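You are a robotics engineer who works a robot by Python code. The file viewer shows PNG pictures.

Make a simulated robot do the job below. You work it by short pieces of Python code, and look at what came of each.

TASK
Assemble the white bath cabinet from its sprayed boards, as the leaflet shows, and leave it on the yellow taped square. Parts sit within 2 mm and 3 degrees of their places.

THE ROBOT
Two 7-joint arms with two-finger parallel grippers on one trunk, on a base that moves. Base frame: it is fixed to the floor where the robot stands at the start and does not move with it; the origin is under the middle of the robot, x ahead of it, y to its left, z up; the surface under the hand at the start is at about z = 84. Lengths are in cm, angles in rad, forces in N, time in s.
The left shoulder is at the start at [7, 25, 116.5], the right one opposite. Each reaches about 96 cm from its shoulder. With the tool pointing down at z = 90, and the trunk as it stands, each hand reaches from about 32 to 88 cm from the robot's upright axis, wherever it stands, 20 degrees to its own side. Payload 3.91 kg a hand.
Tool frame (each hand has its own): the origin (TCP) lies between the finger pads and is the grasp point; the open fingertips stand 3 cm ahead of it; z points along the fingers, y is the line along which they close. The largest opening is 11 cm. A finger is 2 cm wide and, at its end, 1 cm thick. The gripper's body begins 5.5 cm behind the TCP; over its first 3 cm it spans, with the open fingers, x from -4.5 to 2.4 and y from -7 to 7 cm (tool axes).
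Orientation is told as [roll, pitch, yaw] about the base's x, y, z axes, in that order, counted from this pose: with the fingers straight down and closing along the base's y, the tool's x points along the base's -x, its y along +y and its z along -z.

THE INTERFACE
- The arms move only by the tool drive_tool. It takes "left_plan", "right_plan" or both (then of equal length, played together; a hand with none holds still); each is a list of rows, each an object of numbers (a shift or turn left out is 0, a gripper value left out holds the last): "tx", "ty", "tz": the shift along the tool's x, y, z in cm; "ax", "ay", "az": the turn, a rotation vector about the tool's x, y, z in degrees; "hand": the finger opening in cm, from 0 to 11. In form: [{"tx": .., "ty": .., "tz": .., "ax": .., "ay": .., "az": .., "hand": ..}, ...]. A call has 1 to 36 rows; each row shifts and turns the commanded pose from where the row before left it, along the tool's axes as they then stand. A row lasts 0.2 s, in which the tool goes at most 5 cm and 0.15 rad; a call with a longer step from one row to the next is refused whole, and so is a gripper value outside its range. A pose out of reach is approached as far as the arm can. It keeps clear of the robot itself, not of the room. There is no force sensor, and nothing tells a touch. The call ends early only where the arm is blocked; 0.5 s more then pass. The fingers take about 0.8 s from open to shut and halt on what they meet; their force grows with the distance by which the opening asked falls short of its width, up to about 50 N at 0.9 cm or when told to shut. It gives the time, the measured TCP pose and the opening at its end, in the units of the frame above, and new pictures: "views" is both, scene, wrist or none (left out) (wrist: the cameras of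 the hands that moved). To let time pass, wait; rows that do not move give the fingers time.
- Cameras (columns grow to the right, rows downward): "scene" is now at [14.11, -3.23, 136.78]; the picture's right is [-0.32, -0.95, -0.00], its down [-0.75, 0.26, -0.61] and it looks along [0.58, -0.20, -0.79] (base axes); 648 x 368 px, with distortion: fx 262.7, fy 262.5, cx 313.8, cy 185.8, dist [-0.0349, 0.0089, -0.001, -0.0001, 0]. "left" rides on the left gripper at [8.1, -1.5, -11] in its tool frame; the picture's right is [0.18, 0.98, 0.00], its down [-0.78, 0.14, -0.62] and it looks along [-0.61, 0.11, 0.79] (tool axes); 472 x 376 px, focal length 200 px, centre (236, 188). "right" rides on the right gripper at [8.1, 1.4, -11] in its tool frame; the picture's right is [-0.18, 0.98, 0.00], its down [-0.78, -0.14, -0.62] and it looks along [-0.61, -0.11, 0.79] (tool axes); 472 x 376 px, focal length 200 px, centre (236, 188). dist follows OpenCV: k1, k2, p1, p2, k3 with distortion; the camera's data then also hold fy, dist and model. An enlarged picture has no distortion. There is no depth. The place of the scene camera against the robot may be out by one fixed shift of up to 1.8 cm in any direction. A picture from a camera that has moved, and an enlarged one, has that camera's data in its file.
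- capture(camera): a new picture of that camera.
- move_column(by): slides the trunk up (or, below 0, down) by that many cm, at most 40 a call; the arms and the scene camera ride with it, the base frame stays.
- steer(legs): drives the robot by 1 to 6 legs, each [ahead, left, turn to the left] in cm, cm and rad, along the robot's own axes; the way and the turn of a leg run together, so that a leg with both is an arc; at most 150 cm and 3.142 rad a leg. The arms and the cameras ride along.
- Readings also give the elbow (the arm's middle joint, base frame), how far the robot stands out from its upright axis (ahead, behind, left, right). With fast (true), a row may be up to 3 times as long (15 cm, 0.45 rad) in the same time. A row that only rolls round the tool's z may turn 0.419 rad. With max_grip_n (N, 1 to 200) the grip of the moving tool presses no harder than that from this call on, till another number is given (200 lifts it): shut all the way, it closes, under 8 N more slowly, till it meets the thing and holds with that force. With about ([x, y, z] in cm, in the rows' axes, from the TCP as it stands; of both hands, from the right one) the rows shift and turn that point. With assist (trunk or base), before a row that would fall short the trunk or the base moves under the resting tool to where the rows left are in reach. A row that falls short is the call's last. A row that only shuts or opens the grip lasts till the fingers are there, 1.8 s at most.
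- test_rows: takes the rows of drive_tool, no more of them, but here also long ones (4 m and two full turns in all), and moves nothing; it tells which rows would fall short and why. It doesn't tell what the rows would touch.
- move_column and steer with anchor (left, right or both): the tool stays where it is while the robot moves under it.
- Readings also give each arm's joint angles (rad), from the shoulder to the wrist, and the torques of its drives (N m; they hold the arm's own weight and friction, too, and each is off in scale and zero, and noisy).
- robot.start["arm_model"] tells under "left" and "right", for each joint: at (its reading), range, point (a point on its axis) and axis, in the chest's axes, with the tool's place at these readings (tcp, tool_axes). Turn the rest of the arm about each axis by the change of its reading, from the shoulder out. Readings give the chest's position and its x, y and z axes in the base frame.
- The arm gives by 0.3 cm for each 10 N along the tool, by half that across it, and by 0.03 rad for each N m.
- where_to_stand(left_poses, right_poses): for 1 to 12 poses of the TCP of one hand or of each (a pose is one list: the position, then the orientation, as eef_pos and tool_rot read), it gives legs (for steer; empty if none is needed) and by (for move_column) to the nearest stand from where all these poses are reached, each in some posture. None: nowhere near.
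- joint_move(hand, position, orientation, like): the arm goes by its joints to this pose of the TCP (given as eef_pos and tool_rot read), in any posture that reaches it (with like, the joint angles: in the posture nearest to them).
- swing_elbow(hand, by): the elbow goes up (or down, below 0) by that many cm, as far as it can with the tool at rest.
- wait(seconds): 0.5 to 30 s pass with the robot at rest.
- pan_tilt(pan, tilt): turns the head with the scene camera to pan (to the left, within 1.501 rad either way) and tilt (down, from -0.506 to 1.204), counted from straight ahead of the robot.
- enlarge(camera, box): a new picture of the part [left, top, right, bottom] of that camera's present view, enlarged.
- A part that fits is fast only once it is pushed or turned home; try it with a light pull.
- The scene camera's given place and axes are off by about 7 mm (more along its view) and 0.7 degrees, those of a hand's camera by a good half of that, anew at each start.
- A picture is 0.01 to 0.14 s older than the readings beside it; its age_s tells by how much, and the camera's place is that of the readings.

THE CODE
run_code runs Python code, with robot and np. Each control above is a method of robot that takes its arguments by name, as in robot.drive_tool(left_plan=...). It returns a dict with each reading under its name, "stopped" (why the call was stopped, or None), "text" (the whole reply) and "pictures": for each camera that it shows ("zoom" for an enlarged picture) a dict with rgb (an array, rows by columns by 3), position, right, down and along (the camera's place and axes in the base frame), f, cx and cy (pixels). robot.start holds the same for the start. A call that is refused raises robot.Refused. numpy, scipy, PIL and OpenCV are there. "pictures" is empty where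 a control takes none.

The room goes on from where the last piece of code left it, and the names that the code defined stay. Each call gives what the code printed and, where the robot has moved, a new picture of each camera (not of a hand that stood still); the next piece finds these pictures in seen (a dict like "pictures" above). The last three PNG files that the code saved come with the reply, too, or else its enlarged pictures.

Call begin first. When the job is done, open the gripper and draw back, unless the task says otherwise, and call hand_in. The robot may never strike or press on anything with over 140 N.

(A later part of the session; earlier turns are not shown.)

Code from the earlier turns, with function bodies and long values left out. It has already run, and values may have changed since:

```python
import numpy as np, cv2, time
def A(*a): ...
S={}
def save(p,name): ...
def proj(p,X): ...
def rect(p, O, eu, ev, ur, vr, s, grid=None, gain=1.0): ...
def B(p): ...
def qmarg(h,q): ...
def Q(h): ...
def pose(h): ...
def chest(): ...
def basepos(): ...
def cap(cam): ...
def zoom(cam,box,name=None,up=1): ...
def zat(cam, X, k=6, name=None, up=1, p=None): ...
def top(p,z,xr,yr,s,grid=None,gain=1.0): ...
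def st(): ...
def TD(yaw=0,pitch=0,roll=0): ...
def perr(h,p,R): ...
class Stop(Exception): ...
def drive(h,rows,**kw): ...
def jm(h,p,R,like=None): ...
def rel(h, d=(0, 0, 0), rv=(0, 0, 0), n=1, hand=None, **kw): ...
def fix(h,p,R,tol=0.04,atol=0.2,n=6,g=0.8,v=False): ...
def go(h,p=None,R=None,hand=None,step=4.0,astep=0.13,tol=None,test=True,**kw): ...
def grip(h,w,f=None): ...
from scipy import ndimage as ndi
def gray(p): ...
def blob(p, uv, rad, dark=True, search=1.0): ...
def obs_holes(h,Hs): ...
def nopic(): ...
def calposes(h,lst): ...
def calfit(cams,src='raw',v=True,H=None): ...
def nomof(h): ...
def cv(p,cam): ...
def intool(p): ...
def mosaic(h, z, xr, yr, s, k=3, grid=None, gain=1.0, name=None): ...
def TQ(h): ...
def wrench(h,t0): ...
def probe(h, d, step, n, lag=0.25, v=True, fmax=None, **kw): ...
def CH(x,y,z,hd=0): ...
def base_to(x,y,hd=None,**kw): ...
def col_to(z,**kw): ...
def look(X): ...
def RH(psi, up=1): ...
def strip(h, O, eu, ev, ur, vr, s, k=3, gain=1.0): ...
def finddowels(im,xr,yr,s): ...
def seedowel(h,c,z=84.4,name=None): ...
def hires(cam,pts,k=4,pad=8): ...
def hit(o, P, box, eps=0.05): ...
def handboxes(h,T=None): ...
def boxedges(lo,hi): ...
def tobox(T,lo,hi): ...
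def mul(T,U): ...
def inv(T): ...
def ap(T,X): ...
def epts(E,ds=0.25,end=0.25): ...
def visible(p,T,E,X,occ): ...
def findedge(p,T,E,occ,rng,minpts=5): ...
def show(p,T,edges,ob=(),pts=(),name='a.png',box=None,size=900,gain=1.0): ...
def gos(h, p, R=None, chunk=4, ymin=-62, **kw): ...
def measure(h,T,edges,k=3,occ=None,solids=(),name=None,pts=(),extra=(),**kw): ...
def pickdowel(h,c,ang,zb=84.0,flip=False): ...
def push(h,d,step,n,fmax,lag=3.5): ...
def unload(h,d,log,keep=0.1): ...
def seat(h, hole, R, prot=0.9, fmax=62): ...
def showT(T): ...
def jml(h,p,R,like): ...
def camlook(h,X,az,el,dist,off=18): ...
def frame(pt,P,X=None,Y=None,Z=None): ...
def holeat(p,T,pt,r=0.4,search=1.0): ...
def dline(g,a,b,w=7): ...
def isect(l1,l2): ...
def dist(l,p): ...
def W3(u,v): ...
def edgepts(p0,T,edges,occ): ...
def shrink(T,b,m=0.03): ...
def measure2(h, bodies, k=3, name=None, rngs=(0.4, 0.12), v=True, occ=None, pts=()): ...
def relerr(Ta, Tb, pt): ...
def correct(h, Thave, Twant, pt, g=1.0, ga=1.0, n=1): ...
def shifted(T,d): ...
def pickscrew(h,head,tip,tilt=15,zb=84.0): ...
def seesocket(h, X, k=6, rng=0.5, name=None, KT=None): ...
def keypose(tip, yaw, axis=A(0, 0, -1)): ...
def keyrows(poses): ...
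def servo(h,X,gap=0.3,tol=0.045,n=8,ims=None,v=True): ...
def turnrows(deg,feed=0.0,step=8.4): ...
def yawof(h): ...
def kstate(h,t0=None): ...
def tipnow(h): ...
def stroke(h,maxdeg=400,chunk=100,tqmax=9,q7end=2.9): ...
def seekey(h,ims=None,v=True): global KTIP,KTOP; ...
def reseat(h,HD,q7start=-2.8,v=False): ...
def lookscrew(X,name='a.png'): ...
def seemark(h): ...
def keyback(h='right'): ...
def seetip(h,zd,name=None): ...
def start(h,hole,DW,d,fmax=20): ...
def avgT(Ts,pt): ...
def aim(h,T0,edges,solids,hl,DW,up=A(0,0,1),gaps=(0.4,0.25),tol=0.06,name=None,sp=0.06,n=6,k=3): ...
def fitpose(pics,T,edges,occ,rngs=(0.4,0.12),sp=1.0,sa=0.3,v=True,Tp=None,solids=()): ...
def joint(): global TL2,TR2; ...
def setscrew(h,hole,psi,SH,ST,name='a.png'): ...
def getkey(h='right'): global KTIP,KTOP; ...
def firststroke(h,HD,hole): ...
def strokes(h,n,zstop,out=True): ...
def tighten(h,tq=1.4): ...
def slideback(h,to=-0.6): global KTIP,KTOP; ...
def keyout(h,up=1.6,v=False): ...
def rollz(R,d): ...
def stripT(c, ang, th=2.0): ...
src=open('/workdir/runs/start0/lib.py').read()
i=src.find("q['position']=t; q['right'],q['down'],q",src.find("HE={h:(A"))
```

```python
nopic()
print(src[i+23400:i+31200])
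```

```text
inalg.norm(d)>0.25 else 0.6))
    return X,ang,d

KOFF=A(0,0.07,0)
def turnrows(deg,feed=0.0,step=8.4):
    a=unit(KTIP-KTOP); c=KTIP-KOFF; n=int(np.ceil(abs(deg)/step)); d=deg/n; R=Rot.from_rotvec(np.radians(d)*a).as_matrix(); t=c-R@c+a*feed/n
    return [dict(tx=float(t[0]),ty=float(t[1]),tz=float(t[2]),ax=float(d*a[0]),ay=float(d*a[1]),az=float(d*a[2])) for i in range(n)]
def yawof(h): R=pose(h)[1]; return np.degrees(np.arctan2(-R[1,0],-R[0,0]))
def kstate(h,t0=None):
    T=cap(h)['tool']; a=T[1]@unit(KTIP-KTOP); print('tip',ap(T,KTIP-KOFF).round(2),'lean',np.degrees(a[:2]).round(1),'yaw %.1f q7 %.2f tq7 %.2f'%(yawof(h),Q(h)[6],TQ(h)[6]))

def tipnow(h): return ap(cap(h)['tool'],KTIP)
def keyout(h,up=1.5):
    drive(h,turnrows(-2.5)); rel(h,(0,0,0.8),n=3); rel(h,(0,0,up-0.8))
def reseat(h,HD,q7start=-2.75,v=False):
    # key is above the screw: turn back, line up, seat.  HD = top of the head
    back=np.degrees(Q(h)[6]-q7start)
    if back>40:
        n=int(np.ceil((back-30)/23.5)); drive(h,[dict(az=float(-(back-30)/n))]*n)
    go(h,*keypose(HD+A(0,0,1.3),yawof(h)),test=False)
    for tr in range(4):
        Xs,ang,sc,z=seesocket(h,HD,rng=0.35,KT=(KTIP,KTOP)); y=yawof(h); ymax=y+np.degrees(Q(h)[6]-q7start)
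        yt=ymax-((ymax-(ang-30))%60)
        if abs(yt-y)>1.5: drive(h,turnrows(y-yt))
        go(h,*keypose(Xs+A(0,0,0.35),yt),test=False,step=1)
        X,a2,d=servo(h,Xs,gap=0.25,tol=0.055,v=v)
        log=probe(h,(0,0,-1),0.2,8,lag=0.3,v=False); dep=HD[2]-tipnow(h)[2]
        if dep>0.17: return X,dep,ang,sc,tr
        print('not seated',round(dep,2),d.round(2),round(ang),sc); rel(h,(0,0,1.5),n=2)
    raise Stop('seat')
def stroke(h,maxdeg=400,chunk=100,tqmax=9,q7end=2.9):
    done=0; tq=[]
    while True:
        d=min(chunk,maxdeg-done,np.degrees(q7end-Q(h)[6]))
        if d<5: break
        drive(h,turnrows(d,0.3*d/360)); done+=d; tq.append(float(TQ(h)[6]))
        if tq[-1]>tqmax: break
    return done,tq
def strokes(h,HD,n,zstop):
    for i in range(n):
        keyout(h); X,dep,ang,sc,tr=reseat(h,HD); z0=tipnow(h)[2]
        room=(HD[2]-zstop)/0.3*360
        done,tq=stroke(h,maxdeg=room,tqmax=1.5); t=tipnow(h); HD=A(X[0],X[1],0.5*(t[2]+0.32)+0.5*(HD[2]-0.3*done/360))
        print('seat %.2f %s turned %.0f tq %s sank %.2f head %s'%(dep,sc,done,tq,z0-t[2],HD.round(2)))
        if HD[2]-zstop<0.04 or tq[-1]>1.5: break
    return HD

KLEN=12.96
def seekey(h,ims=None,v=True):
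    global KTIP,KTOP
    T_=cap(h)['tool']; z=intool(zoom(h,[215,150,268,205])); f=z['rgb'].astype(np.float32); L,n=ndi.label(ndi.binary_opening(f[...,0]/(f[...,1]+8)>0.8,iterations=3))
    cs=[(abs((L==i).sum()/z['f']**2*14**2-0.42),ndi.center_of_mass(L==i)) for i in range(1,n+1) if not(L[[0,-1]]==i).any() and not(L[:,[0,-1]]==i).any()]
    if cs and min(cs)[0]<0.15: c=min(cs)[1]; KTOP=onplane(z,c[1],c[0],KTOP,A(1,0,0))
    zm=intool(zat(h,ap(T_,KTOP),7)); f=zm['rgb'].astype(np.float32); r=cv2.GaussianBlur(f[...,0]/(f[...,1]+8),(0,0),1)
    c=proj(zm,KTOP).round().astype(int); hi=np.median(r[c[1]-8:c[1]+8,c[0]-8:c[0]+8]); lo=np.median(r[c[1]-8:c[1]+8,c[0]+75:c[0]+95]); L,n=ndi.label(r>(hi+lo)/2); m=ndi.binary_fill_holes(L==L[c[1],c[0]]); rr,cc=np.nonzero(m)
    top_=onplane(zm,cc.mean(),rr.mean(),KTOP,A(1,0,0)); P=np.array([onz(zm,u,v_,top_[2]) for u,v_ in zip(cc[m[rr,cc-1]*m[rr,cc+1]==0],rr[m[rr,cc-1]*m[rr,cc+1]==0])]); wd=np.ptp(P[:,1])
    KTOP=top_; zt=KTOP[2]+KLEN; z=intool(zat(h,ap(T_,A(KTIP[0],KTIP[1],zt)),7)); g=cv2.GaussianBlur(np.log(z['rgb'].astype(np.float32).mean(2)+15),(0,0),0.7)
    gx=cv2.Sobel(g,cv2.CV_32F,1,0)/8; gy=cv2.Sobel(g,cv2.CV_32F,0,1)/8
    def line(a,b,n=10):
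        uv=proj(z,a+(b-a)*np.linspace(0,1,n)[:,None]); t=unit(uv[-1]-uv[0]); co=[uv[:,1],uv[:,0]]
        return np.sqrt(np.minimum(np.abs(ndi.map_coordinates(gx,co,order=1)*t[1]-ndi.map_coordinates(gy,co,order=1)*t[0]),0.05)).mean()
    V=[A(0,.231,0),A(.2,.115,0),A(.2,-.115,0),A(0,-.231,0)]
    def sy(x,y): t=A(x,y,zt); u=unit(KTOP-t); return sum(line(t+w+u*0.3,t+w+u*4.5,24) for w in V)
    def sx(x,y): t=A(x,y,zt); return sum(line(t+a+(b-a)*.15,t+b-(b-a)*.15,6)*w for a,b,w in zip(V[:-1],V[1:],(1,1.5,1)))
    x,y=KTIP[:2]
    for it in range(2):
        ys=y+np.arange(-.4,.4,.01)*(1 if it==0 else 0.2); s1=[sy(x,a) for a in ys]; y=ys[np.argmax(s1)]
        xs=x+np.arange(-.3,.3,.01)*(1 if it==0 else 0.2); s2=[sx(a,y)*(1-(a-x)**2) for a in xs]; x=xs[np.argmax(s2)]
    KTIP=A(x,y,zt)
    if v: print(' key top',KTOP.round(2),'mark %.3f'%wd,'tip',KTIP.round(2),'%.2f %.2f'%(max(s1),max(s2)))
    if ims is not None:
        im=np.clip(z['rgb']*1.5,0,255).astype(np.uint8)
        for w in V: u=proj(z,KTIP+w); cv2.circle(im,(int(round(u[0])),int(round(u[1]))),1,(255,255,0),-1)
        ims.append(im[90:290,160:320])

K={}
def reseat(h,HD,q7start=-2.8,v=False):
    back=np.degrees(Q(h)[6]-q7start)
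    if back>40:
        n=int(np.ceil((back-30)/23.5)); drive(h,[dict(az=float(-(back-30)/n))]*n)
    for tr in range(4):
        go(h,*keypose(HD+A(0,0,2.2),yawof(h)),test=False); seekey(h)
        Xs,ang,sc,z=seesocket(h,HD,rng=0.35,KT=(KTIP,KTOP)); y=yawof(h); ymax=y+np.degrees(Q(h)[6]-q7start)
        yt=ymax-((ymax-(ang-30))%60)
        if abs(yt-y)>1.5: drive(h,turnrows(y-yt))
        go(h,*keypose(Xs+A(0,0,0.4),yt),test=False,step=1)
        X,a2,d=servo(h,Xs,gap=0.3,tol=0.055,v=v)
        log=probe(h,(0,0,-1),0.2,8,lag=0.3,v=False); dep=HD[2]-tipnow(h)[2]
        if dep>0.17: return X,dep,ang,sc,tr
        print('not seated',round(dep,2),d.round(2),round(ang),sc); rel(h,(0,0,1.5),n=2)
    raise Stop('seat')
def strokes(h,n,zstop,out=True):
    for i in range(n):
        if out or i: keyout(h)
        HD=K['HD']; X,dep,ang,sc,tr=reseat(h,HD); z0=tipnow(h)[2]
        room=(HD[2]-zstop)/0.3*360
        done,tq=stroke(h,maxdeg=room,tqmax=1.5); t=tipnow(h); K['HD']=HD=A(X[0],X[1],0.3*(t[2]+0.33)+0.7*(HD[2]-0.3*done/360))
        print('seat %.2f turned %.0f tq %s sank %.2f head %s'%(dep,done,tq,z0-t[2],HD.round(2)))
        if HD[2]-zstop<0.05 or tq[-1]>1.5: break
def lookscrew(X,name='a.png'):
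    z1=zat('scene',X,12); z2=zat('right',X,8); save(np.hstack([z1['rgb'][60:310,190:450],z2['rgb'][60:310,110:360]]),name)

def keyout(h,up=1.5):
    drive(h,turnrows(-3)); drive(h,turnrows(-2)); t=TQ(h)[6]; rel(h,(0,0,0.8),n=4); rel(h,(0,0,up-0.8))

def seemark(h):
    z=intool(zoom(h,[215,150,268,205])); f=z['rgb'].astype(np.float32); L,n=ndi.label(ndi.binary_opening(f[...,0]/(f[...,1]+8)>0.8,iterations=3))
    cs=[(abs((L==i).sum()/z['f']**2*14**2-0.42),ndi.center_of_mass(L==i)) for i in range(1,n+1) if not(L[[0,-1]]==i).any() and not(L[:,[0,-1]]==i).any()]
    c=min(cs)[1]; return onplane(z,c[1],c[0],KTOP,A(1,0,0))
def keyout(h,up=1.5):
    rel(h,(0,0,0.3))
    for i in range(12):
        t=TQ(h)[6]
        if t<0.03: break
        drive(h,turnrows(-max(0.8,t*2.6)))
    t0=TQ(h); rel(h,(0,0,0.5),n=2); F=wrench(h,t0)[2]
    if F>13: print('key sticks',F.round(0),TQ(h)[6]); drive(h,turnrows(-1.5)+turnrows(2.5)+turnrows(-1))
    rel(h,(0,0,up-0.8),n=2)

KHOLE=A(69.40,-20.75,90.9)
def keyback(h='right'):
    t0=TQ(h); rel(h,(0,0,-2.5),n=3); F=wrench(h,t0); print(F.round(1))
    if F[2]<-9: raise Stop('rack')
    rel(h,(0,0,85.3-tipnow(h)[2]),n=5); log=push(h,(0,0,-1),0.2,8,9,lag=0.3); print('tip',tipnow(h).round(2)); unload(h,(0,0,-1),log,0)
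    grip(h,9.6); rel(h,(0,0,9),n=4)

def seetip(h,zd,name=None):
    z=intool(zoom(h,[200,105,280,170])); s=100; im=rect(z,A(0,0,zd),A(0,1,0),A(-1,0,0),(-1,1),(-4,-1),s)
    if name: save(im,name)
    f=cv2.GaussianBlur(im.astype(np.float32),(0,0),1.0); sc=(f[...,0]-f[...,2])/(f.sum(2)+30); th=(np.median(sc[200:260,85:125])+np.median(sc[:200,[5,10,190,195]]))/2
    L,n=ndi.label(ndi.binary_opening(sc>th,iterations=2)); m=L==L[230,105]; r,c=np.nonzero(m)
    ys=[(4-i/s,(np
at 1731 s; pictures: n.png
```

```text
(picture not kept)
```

```python
nopic()
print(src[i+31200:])
st()
rel('right',(0,0,14),n=5)
st()
```

```text
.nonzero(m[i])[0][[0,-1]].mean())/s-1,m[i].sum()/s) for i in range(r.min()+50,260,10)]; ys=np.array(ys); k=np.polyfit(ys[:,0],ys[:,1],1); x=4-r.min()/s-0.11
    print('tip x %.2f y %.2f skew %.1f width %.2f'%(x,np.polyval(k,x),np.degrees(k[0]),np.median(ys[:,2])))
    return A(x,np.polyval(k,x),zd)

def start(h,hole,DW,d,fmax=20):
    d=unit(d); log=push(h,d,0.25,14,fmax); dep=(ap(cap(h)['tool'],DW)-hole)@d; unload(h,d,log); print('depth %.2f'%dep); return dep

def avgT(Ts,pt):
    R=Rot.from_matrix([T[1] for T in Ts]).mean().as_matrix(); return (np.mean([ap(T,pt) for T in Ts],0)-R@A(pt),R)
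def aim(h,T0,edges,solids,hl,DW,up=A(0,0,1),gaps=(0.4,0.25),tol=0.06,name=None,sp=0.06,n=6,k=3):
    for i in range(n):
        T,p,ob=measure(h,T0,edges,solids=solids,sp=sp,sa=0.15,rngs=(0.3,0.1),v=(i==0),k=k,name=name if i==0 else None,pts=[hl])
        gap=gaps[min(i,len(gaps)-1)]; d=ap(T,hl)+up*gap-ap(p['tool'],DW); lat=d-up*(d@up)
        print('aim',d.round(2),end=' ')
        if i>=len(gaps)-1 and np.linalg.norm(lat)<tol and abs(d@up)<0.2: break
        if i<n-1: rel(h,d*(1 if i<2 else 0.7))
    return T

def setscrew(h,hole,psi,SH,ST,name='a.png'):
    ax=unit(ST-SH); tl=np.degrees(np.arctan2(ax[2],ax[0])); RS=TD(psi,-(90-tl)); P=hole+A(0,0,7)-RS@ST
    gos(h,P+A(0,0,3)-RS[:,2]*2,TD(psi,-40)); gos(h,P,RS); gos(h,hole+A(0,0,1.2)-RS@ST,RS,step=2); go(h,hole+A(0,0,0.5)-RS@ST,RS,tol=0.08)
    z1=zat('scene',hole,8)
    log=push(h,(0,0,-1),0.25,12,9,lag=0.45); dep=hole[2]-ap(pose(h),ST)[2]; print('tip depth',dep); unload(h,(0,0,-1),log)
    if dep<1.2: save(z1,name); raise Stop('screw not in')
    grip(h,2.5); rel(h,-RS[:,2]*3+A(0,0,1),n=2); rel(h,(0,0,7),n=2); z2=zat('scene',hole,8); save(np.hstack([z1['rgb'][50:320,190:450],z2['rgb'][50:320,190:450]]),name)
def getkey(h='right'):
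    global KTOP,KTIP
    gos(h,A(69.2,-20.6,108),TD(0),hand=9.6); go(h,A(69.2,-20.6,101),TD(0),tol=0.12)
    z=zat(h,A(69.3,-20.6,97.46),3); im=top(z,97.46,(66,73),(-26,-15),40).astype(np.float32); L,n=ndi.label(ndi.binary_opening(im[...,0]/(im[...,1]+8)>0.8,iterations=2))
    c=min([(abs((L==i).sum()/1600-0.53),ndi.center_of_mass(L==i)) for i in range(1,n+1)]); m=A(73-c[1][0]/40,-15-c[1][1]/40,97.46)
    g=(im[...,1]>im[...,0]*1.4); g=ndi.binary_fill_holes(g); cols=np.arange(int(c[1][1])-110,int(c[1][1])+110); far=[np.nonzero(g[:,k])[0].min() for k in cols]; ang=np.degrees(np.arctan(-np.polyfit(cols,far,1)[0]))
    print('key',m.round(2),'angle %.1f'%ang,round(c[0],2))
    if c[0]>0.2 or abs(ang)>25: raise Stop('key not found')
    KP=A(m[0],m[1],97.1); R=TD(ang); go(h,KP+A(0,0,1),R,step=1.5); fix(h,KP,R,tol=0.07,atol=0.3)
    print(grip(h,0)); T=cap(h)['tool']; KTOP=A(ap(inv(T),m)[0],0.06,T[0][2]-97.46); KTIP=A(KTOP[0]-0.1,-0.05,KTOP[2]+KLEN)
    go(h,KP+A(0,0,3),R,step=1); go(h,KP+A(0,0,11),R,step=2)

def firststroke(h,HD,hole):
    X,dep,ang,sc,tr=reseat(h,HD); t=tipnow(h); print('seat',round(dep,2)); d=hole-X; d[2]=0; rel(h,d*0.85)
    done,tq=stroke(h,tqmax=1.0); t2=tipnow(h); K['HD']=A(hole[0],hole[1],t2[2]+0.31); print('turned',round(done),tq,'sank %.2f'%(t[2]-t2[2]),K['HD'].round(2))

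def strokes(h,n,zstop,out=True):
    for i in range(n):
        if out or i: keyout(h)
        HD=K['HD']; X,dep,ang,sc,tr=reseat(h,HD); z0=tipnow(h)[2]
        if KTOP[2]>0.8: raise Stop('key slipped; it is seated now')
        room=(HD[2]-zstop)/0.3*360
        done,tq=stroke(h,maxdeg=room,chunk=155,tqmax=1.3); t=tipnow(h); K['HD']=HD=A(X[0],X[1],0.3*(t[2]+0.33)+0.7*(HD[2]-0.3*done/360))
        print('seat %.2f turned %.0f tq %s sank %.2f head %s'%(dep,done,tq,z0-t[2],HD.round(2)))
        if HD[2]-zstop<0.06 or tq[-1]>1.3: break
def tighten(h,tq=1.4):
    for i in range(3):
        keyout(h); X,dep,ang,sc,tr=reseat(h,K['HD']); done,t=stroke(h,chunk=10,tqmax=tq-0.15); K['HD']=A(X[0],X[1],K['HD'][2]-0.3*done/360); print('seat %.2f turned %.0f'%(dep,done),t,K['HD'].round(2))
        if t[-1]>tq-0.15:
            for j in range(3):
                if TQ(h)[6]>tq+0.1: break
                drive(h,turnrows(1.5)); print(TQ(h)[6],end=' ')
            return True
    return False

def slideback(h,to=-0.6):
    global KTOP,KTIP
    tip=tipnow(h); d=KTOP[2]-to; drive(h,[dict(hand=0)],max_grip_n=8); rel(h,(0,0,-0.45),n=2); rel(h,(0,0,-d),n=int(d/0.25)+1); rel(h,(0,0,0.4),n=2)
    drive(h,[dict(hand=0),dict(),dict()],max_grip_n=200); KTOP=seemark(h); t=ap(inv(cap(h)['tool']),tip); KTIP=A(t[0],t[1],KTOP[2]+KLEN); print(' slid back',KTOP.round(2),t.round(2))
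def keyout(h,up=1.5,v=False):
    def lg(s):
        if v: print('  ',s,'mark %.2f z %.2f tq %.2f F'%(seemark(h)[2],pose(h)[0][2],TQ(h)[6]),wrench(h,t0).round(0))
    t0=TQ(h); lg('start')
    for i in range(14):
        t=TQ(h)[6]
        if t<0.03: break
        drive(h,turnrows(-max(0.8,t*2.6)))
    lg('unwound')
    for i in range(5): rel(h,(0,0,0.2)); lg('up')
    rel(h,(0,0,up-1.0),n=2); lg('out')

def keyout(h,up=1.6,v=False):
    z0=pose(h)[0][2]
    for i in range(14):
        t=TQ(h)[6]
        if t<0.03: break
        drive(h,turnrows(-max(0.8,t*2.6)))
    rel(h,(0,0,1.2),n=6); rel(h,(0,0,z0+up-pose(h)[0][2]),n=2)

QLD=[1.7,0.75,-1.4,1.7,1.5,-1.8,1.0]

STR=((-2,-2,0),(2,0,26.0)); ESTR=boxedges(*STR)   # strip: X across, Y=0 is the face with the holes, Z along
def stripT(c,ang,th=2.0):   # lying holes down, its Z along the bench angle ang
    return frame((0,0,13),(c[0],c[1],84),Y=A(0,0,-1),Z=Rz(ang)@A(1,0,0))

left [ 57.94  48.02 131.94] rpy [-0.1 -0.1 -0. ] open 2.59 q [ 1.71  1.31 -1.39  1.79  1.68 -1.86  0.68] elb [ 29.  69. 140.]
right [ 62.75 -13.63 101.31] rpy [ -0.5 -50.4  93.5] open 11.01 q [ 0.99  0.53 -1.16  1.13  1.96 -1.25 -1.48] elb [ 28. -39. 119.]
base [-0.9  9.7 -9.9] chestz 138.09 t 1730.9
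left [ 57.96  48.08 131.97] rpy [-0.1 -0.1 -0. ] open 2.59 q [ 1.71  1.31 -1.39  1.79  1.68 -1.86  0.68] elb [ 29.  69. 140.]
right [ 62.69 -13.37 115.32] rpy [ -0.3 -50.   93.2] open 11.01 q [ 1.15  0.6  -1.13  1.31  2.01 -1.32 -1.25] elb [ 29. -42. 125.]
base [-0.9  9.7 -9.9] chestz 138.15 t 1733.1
at 1733 s; pictures: scene, right, n.png
```

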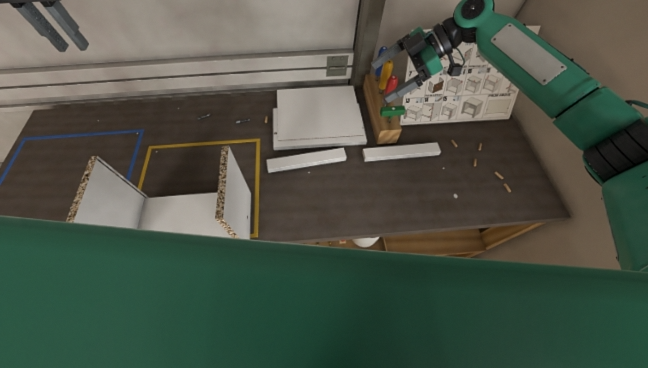

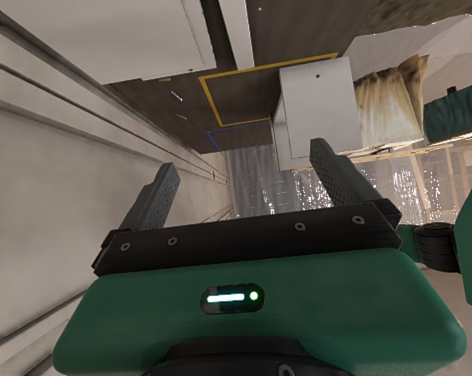

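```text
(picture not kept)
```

```python
import os
print(sorted(os.listdir('/workdir/runs/start0'))[-60:])
z1=zat('scene',A(72,-20,95),5,'a.png')
z2=zat('scene',A(62,0,85),3,'b.png')
```

```text
['.link', '.mark', '.new', '.shown', 'a.png', 'b.png', 'c.png', 'lib.py', 'n.png', 'now.json', 'pics', 'printed.txt']
at 1733 s; pictures: a.png, b.png
```

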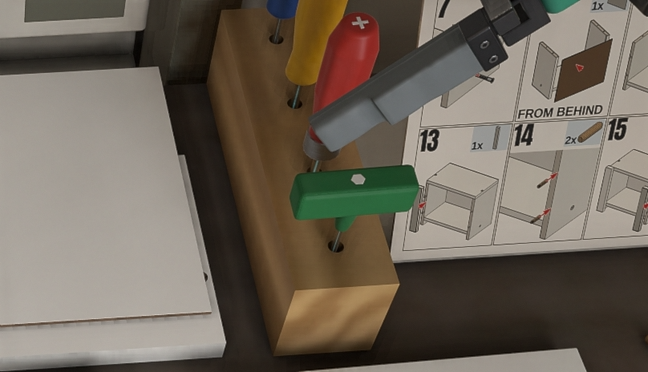

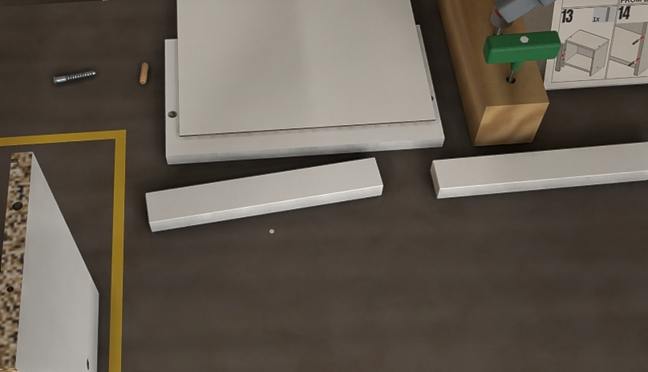

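```python
nopic()
h='right'
gos(h,A(60.5,7.4,104),TD(96),hand=7)
TSa=stripT((60.5,7.4),96)
STR=((-2,-1.8,0),(2,0,26.0)); ESTR=boxedges(*STR)
TSa,p,ob=measure(h,TSa,ESTR,solids=[STR],sp=0.6,sa=2,rngs=(0.8,0.3,0.12),name='a.png'); showT(TSa); print(ap(TSa,(0,0,13)))
z=zat('scene',A(82,-48,84),3,'b.png')
```

```text
fit shift [ 0.17 -0.25  0.3 ] turn [ 0.16 -0.17 -0.01] -Y+Z:16/0.001 -X-Y:94/0.001 +X-Y:97/0.002
o [62.04 -5.78 84.27] X [0.995 0.104 0.003] Y [ 0.003  0.003 -1.   ] Z [-0.104  0.995  0.002]
[60.67896683  7.1523843  84.29887096]
at 1736 s; pictures: scene, right, n.png, a.png, b.png
```

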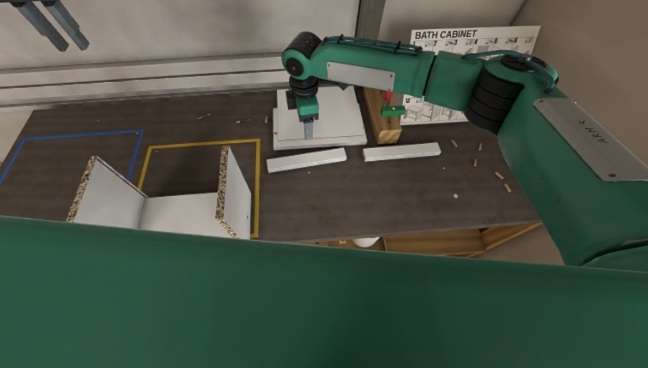

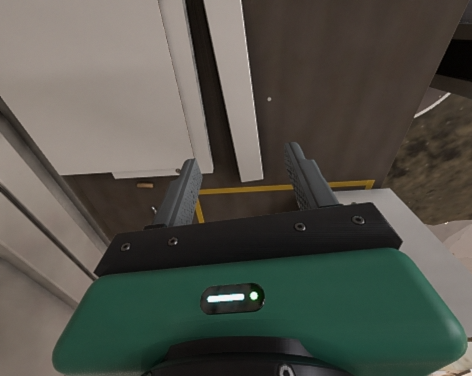

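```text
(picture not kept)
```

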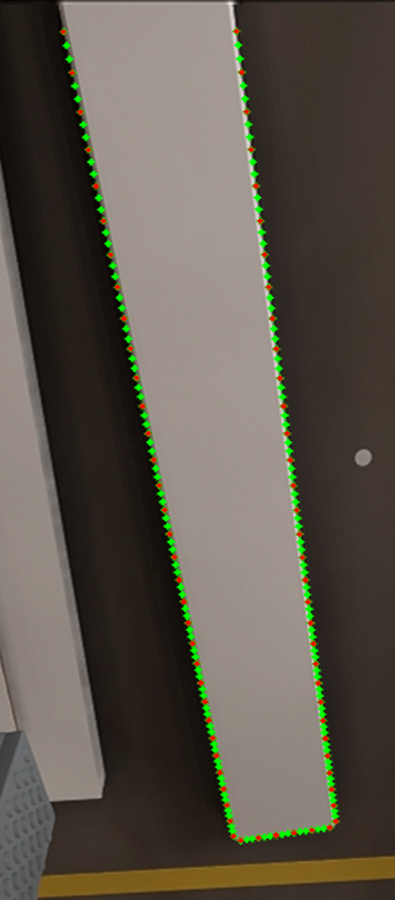

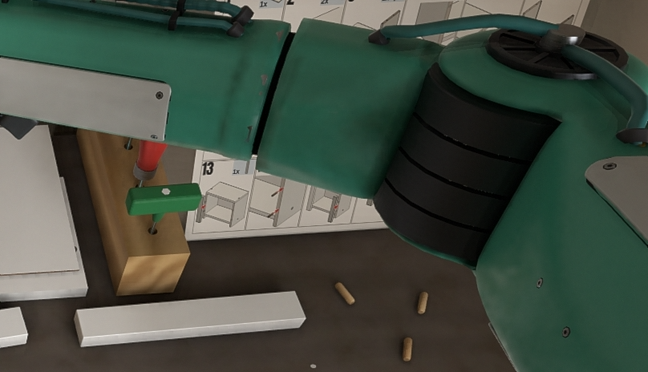

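```python
nopic()
c=ap(TSa,(0,0,13)); R=TD(96)
go(h,A(c[0],c[1],91),R,hand=5.6); go(h,A(c[0],c[1],87.6),R,step=1.5); fix(h,A(c[0],c[1],87.2),R,tol=0.08,atol=0.4)
t0=TQ(h)
drive(h,[dict(hand=0),dict(),dict()],max_grip_n=200); print(S['right_opening'],wrench(h,t0).round(1))
z1=zat('scene',A(c[0],c[1],86),5)
rel(h,(0,0,1.2),n=3); print(S['right_opening'],wrench(h,t0).round(1))
z2=zat('scene',A(c[0],c[1],86),5); save(np.vstack([z1['rgb'],z2['rgb']]),'a.png')
```

```text
3.93 [-0.8 -0.7  0.3]
3.93 [-1.6 -1.3  3.1]
at 1742 s; pictures: scene, right, n.png, a.png
```

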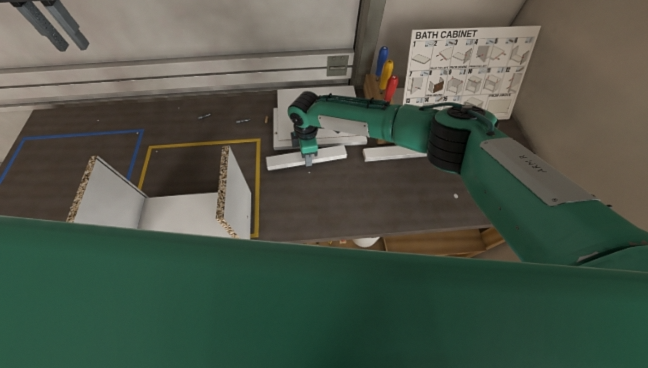

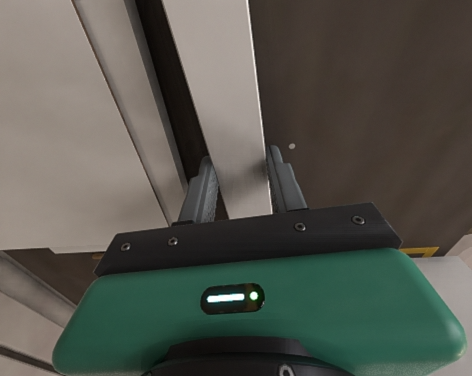

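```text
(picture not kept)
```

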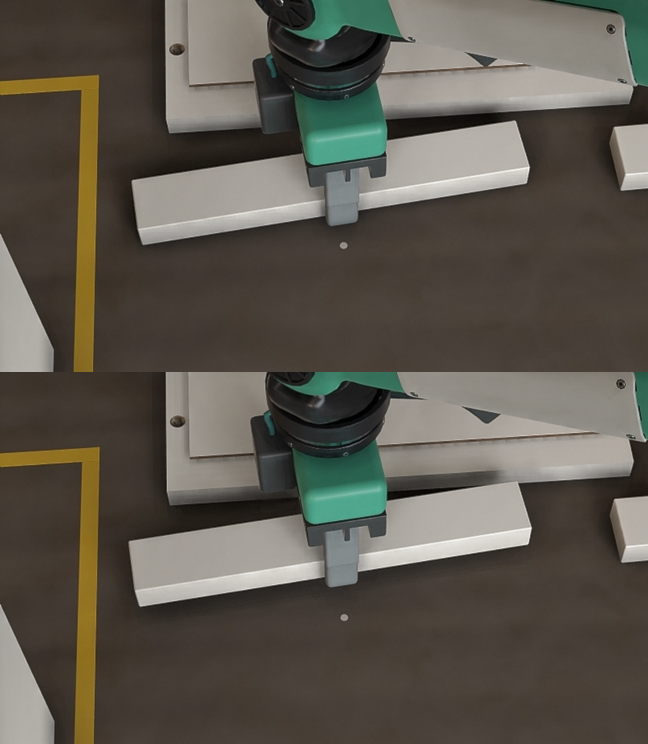

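```python
nopic()
T_=cap(h)['tool']
rel(h,(0,0,4),n=4); print(S['right_opening'])
Tn=mul(cap(h)['tool'],mul(inv(T_),(TSa[0]+A(0,0,1.2),TSa[1])))
Tm,p,ob=measure(h,Tn,ESTR,solids=[STR],sp=0.3,sa=2,rngs=(0.4,0.12)); showT(Tn); showT(Tm)
G1=mul(inv(p['tool']),Tm); showT(G1)
if S['right_opening']>3.8:
    gos(h,A(52,-10,104),TD(96),step=3); print(S['right_opening'])
    gos(h,A(47,-14,112),TD(110,-85),step=3,astep=0.1); print(S['right_opening'])
    Tn=mul(cap(h)['tool'],G1); look(ap(Tn,(0,0,13))); z=zat('scene',ap(Tn,(0,0,13)),2.2,'a.png',up=1.5); st()
```

```text
3.93
fit shift [ 0.01  0.   -0.22] turn [-0.17  0.12  0.09] -X-Y:33/0.000 +X-Y:38/0.001
o [61.96 -5.64 89.43] X [0.995 0.104 0.002] Y [ 0.002  0.003 -1.   ] Z [-0.104  0.995  0.003]
o [61.98 -5.64 89.24] X [0.994 0.105 0.   ] Y [ 0.  0. -1.] Z [-0.105  0.994  0.   ]
o [13.15 -0.09  3.31] X [-0.01  -1.    -0.006] Y [-0.005 -0.006  1.   ] Z [-1.     0.01  -0.005]
gos: off [-0.15 -0.61  0.04] [ 0.3 -0.1  0.2]
3.93
3.93
left [ 58.    47.91 131.96] rpy [-0.1  0.1  0.1] open 2.59 q [ 1.71  1.31 -1.39  1.79  1.68 -1.86  0.68] elb [ 28.  69. 141.]
right [ 46.97 -13.68 111.96] rpy [  1.8 -84.8 108.4] open 3.93 q [ 0.85  0.78 -1.13  1.5   2.58 -1.44 -1.69] elb [ 20. -47. 120.]
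base [-0.9  9.7 -9.9] chestz 138.29 t 1752.6
at 1753 s; pictures: scene, right, n.png, a.png
```

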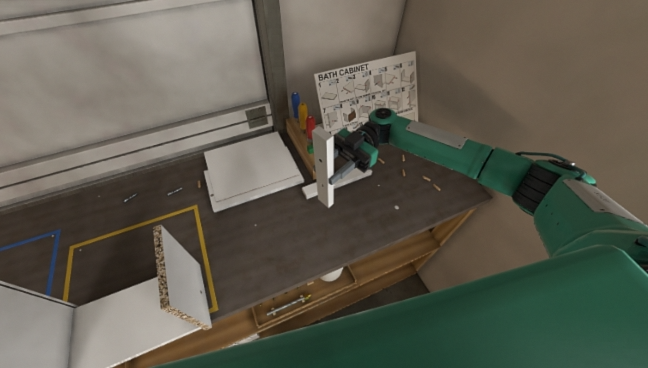

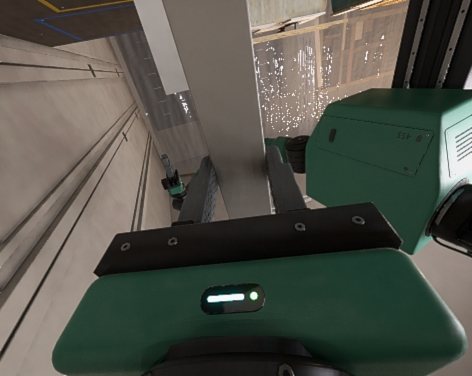

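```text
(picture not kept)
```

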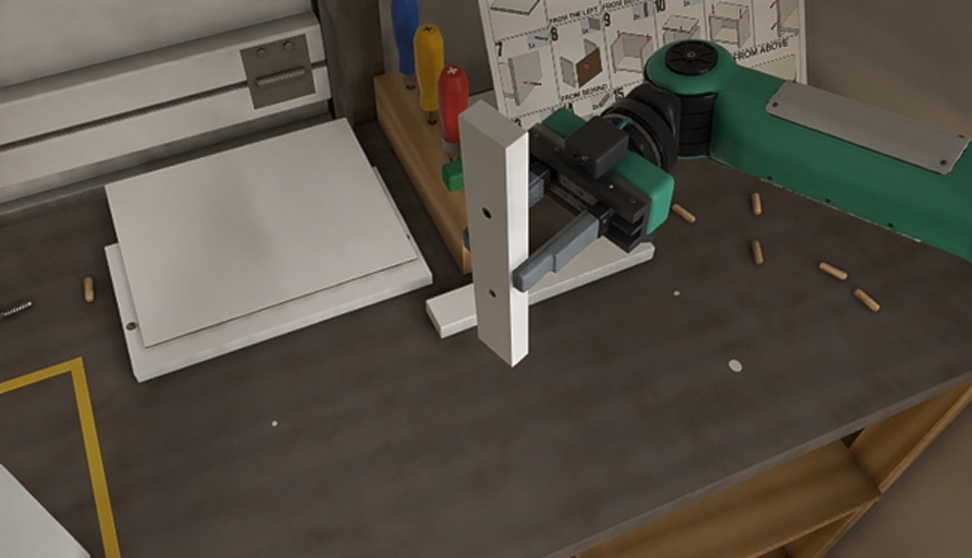

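```python
nopic()
STR=((-2,-2.0,0),(2,0,26.0)); ESTR=boxedges(*STR)
def seeunder(G,name='a.png'):
    Tn=mul(cap('right')['tool'],G)
    Tm,p,ob=measure('scene',Tn,ESTR,solids=[STR],sp=1.5,sa=1.0,rngs=(1.2,0.5,0.2),k=6,name='b.png')
    im=rect(p,Tm[0],Tm[1][:,2],Tm[1][:,0],(-2,28),(-3.5,3.5),32)
    for zz in range(0,27,1): cv2.line(im,(int((zz+2)*32),0),(int((zz+2)*32),12 if zz%5 else 25),(255,255,0),1)
    save(im,name)
    g=cv2.GaussianBlur(im.astype(np.float32).mean(2),(0,0),1); sub=g[int(1.9*32):int(5.1*32),3*32:27*32]; L,n=ndi.label(sub<np.median(sub)*0.7)
    for i in range(1,n+1):
        r,c=np.nonzero(L==i)
        if len(r)>150: print('hole Z %.2f X %.2f dia %.2f'%((c.mean()+96)/32-2,(r.mean()+int(1.9*32))/32-3.5,2*np.sqrt(len(r)/np.pi)/32))
    return Tm
Tm=seeunder(G1); showT(Tm)
```

```text
fit shift [ 1.99 -1.23 -0.87] turn [0.3  0.98 0.89] -Y+Z:15/0.060 +Y-Z:16/0.024 +Y+Z:15/0.069 -X-Z:8/0.028 -X+Z:8/0.020 +X+Z:8/0.023 -X-Y:77/0.022 -X+Y:87/0.010 +X+Y:81/0.005
hole Z 18.45 X -0.04 dia 0.90
hole Z 9.06 X -0.10 dia 0.79
o [ 48.12 -12.99  97.61] X [ 0.935  0.354 -0.011] Y [-0.354  0.932 -0.078] Z [-0.017  0.077  0.997]
at 1753 s; pictures: n.png, b.png, a.png
```

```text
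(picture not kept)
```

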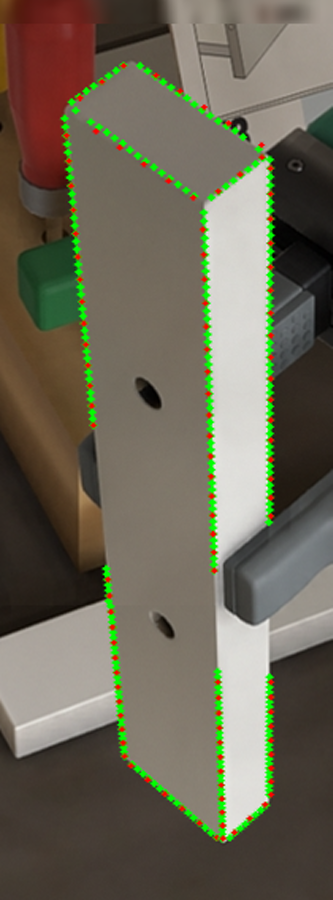

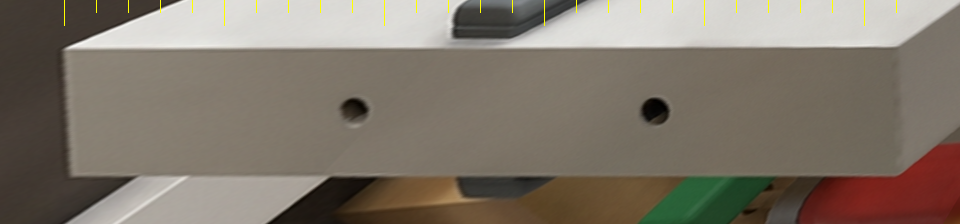

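```python
nopic()
def laydown(h,c,yaw,z=87.2):
    gos(h,A(c[0],c[1],z+5),TD(yaw),step=3,astep=0.1); go(h,A(c[0],c[1],z+0.5),TD(yaw),step=1.5,tol=0.12)
    log=push(h,(0,0,-1),0.2,8,7,lag=0.35); unload(h,(0,0,-1),log,0); print('z',pose(h)[0].round(2))
    grip(h,5.6); rel(h,(0,0,8),n=3)
gos(h,A(45,-22,102),TD(90),step=3,astep=0.1); print(S['right_opening'])
laydown(h,(42,-30),90)
gos(h,A(61.2,-24.8,110),TD(91),hand=6); st()
```

```text
3.93
push 0.34/1 0.41/0 0.42/7 0.42/10
z [ 42.12 -30.2   87.22]
left [ 57.98  48.02 132.03] rpy [-0.1  0.1  0.1] open 2.59 q [ 1.71  1.3  -1.39  1.79  1.68 -1.87  0.68] elb [ 29.  69. 140.]
right [ 61.17 -24.93 109.98] rpy [-0.2  0.1 91. ] open 6.01 q [ 1.38  0.67 -1.5   1.45  1.42 -1.5  -0.98] elb [ 29. -44. 132.]
base [-0.9  9.7 -9.9] chestz 138.07 t 1772.8
at 1773 s; pictures: scene, right, n.png
```

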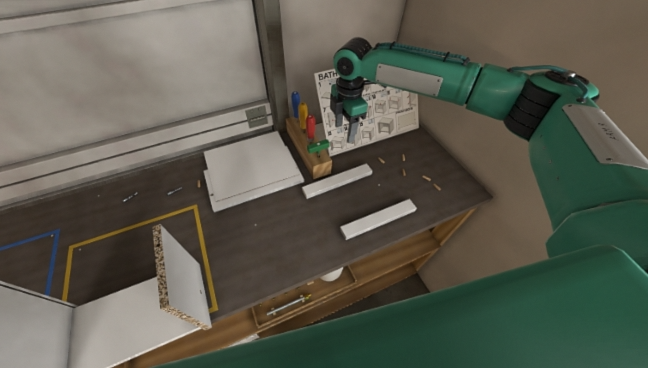

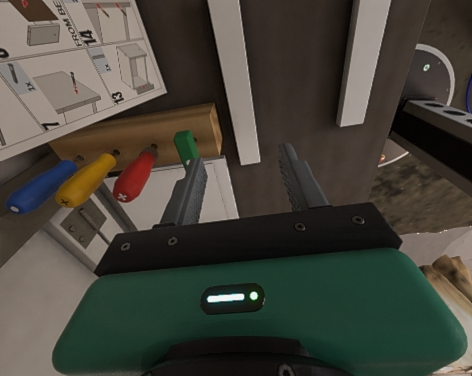

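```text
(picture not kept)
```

```python
nopic()
TSb=stripT((61.2,-24.8),91)
TSb,p,ob=measure(h,TSb,ESTR,solids=[STR],sp=0.4,sa=2,rngs=(0.8,0.3,0.12),name='a.png'); showT(TSb); c=ap(TSb,(0,0,13)); ang=np.degrees(np.arctan2(TSb[1][1,2],TSb[1][0,2])); print(c,ang)
g=ap(TSb,(0,0,6.5)); R=TD(ang)
gos(h,A(g[0]-1.5,g[1],104),R,hand=5.6); go(h,A(g[0]-0.5,g[1],92),R,step=2); go(h,A(g[0],g[1],90),R,step=2); 
z=zat('scene',A(g[0]+3,g[1]+4,92),4,'b.png'); st()
```

```text
fit shift [ 0.09 -0.24  0.22] turn [-0.15 -0.34  0.16] -Y+Z:16/0.001 -X-Y:97/0.001 +X-Y:100/0.002
o [ 61.56 -38.05  84.26] X [1.    0.02  0.006] Y [ 0.006 -0.003 -1.   ] Z [-0.02   1.    -0.003]
[ 61.3014498  -25.04918451  84.2228925 ] 91.15489704687528
left [ 58.    47.99 132.02] rpy [-0.1  0.1  0.1] open 2.59 q [ 1.71  1.31 -1.39  1.79  1.68 -1.86  0.68] elb [ 29.  69. 140.]
right [ 61.61 -31.49  90.15] rpy [ 0.1 -0.2 91.2] open 5.64 q [ 1.12  0.6  -1.55  1.09  1.34 -1.19 -1.23] elb [ 29. -42. 123.]
base [-0.9  9.7 -9.9] chestz 138.23 t 1776.5
at 1777 s; pictures: scene, right, n.png, a.png, b.png
```

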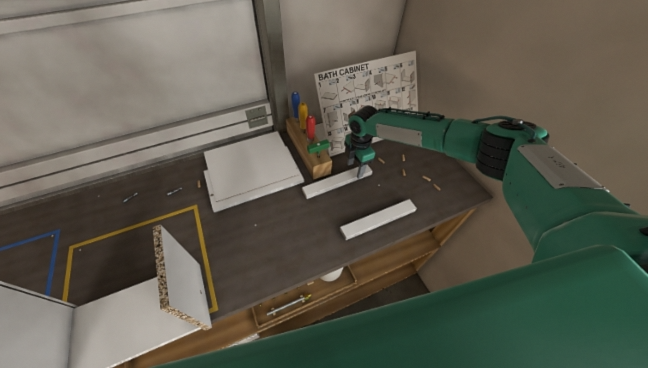

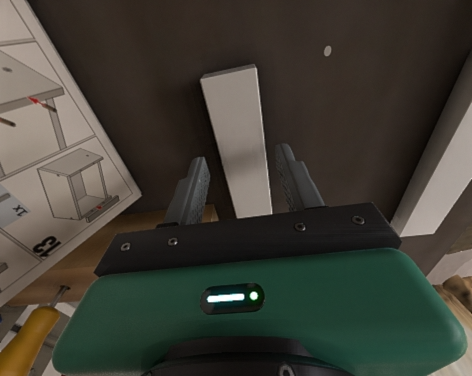

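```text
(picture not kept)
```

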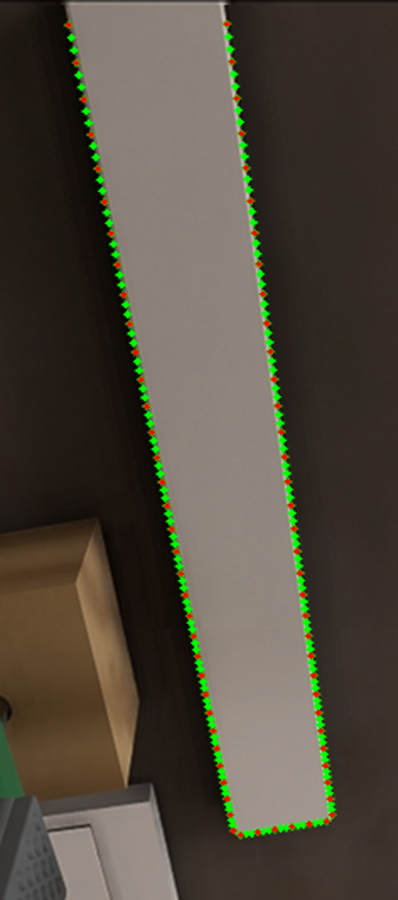

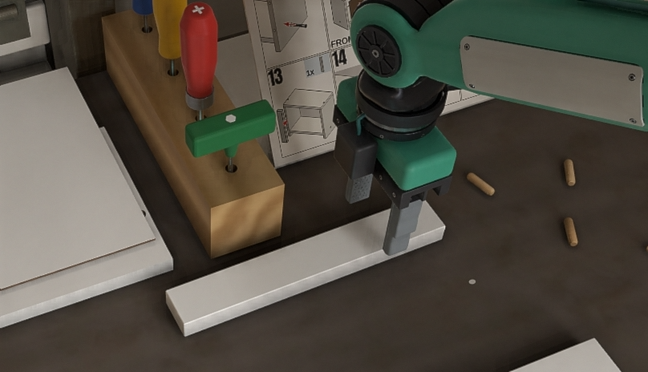

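```python
nopic()
go(h,A(g[0],g[1],87.6),R,step=1.5); fix(h,A(g[0],g[1],87.25),R,tol=0.1,atol=0.5)
print(grip(h,0)); T_=cap(h)['tool']; Gb=mul(inv(T_),TSb)
go(h,A(53,g[1]+2,87.27),R,step=1.5); print(S['right_opening']); TSb=mul(cap(h)['tool'],Gb)
grip(h,5.6); rel(h,(0,0,3),n=2); c=ap(TSb,(0,0,13)); print(c)
go(h,A(c[0],c[1],90),R); go(h,A(c[0],c[1],87.6),R,step=1.5); fix(h,A(c[0],c[1],87.2),R,tol=0.08,atol=0.5)
drive(h,[dict(hand=0),dict(),dict()]); print(S['right_opening']); G2=mul(inv(cap(h)['tool']),(A(TSb[0][0],TSb[0][1],84),TSb[1]))
rel(h,(0,0,1.2),n=3); print(S['right_opening']); rel(h,(0,0,4),n=4); print(S['right_opening'])
if S['right_opening']>3.8:
    gos(h,A(50,-16,104),TD(96),step=3); print(S['right_opening'])
    gos(h,A(47,-14,112),TD(110,-85),step=3,astep=0.1); print(S['right_opening'])
    Tm=seeunder(G2)
```

```text
3.94
3.94
[ 52.95055787 -22.99709533  84.29206752]
3.9
3.9
3.9
3.9
3.9
fit shift [ 1.92 -1.23 -1.02] turn [0.54 0.69 1.27] -Y+Z:16/0.064 +Y-Z:16/0.026 +Y+Z:13/0.076 -X-Z:8/0.032 -X+Z:8/0.013 +X+Z:8/0.019 -X-Y:77/0.020 -X+Y:89/0.009 +X+Y:81/0.002
hole Z 9.05 X -0.09 dia 0.81
hole Z 18.45 X -0.04 dia 0.90
at 1799 s; pictures: scene, right, n.png, b.png, a.png
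```

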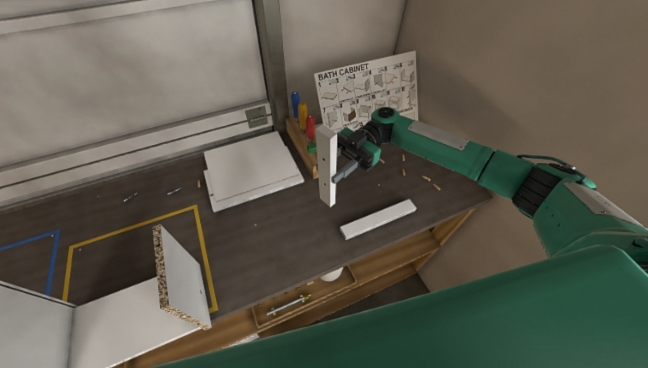

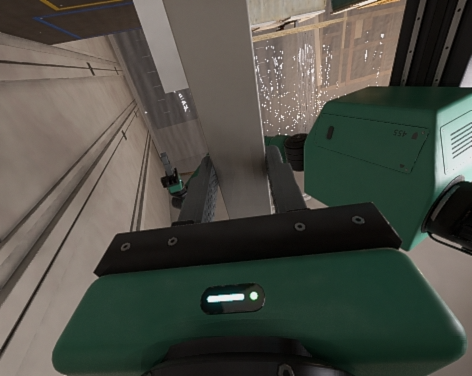

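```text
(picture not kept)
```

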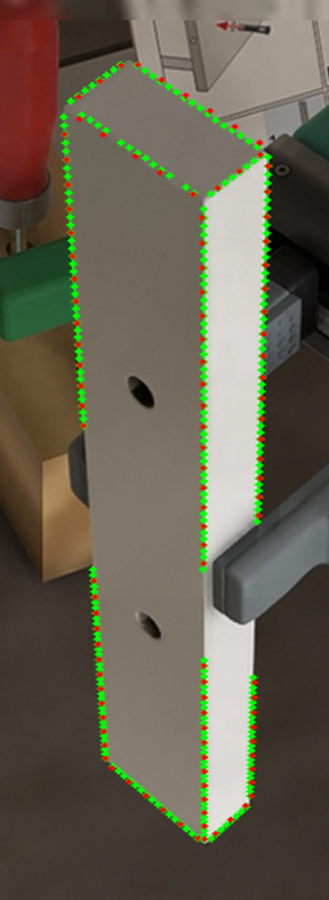

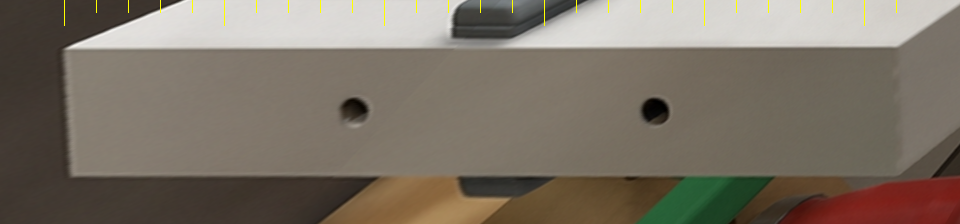

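```python
nopic()
gos(h,A(52,-22,102),TD(90),step=3,astep=0.1); print(S['right_opening'])
laydown(h,(52,-30),90)
gos(h,A(55,-30,108),TD(45)); gos(h,A(60,-5,112),TD(0),hand=0); 
p=cap('scene'); print(proj(p,[A(73.5,-29,84),A(73.5,-71,84)])); st()
```

```text
3.9
push 0.29/1 0.54/1 0.55/5 0.55/7 0.55/14
z [ 52.15 -29.97  87.16]
[[332.52976089 157.92807141]
 [421.04794177 129.34043876]]
left [ 57.95  48.05 131.97] rpy [-0.2 -0.1 -0. ] open 2.59 q [ 1.71  1.3  -1.39  1.79  1.68 -1.87  0.68] elb [ 29.  69. 140.]
right [ 60.16  -5.04 112.  ] rpy [-0.1  0.1  0.1] open 0.0 q [ 1.35  0.35 -1.43  1.49  1.35 -1.62  0.95] elb [ 36. -34. 130.]
base [-0.9  9.7 -9.9] chestz 138.0 t 1819.7
at 1820 s; pictures: scene, right, n.png
```

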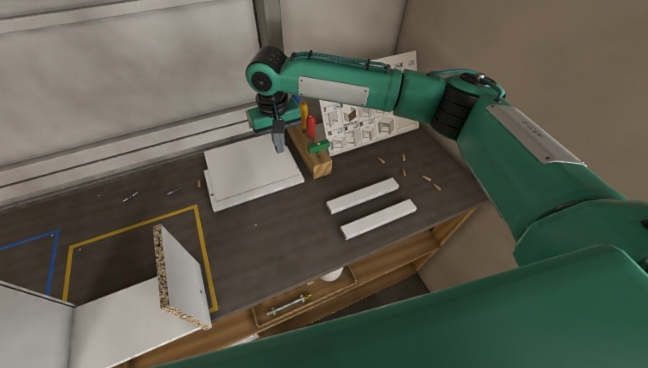

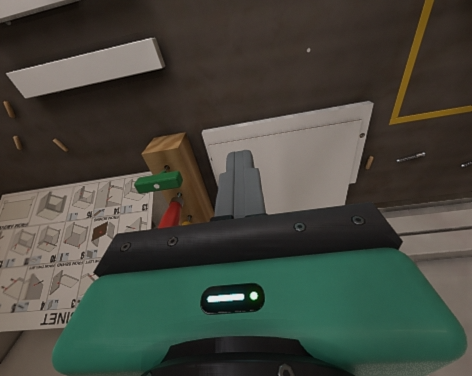

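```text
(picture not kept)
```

```python
nopic()
gos(h,A(66,-42,114),TD(-10,-30))
p=cap(h); P=[A(x,y,84+(x-73.5)*0.5) for x in np.linspace(74,94,6) for y in np.linspace(-71,-29,10)]
q=hires(h,P,k=4); c=proj(q,P); b=np.r_[np.maximum(c.min(0)-60,0),c.max(0)+60].astype(int); im=q['rgb'][b[1]:b[3],b[0]:b[2]][::-1,::-1]; print(im.shape); save(np.ascontiguousarray(im),'a.png'); st()
```

```text
(766, 1022, 3)
left [ 57.99  47.89 132.  ] rpy [-0.2 -0.1 -0. ] open 2.59 q [ 1.71  1.3  -1.39  1.79  1.68 -1.87  0.68] elb [ 29.  69. 140.]
right [ 65.83 -42.09 113.98] rpy [  0.7 -29.9 -10.3] open 0.0 q [ 1.28  0.93 -1.32  1.46  1.13 -1.11  0.58] elb [ 20. -51. 132.]
base [-0.9  9.7 -9.9] chestz 137.95 t 1824.0
at 1824 s; pictures: scene, right, n.png, a.png
```

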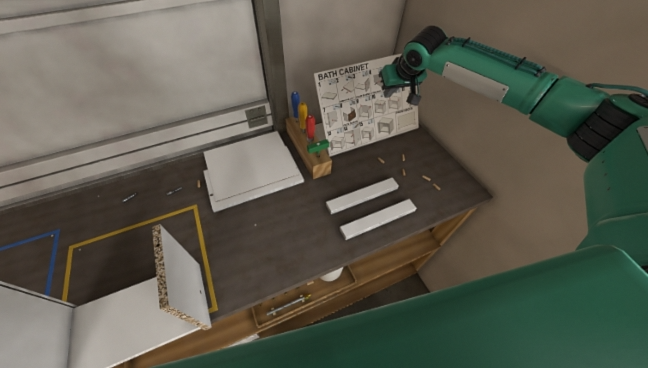

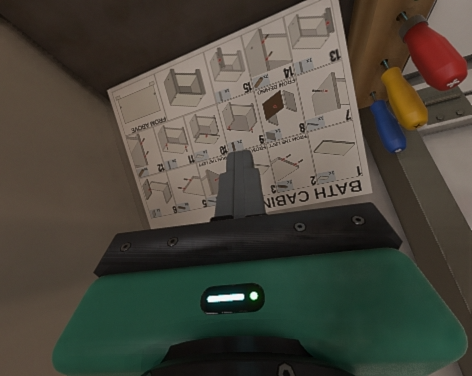

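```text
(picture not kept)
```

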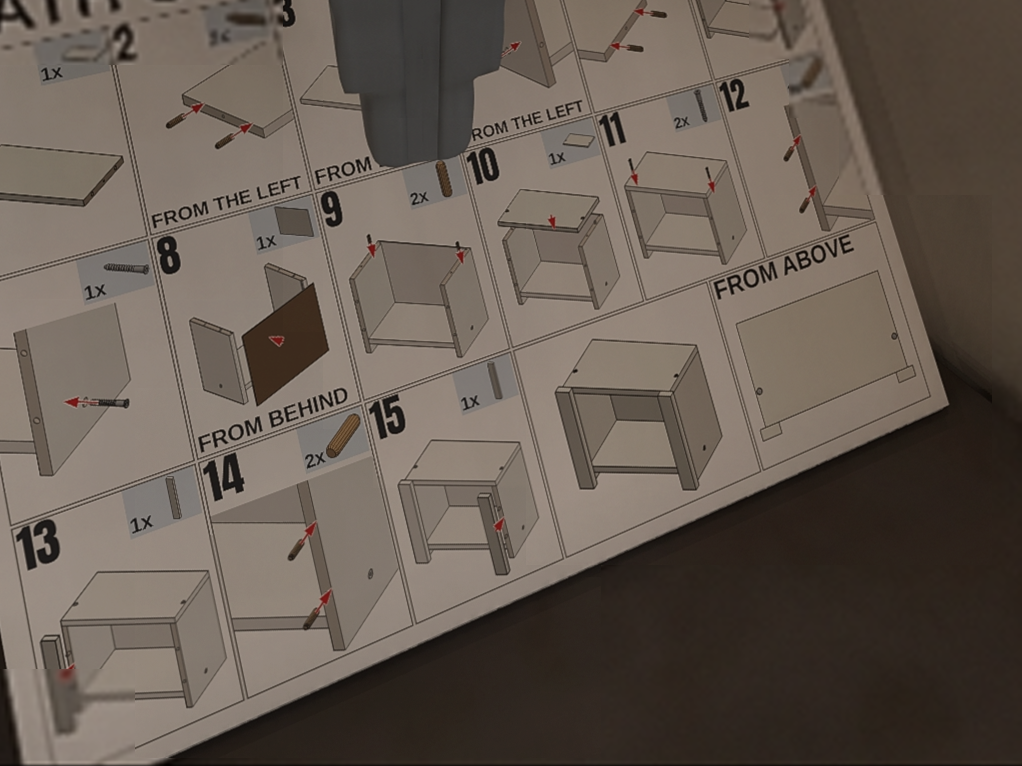

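```python
nopic()
z=zoom(h,[225,75,315,150]); im=np.clip(z['rgb'][::-1,::-1]*1.5,0,255).astype(np.uint8); save(cv2.resize(im,None,fx=2,fy=2,interpolation=cv2.INTER_CUBIC),'a.png')
```

```text
at 1824 s; pictures: n.png, a.png
```

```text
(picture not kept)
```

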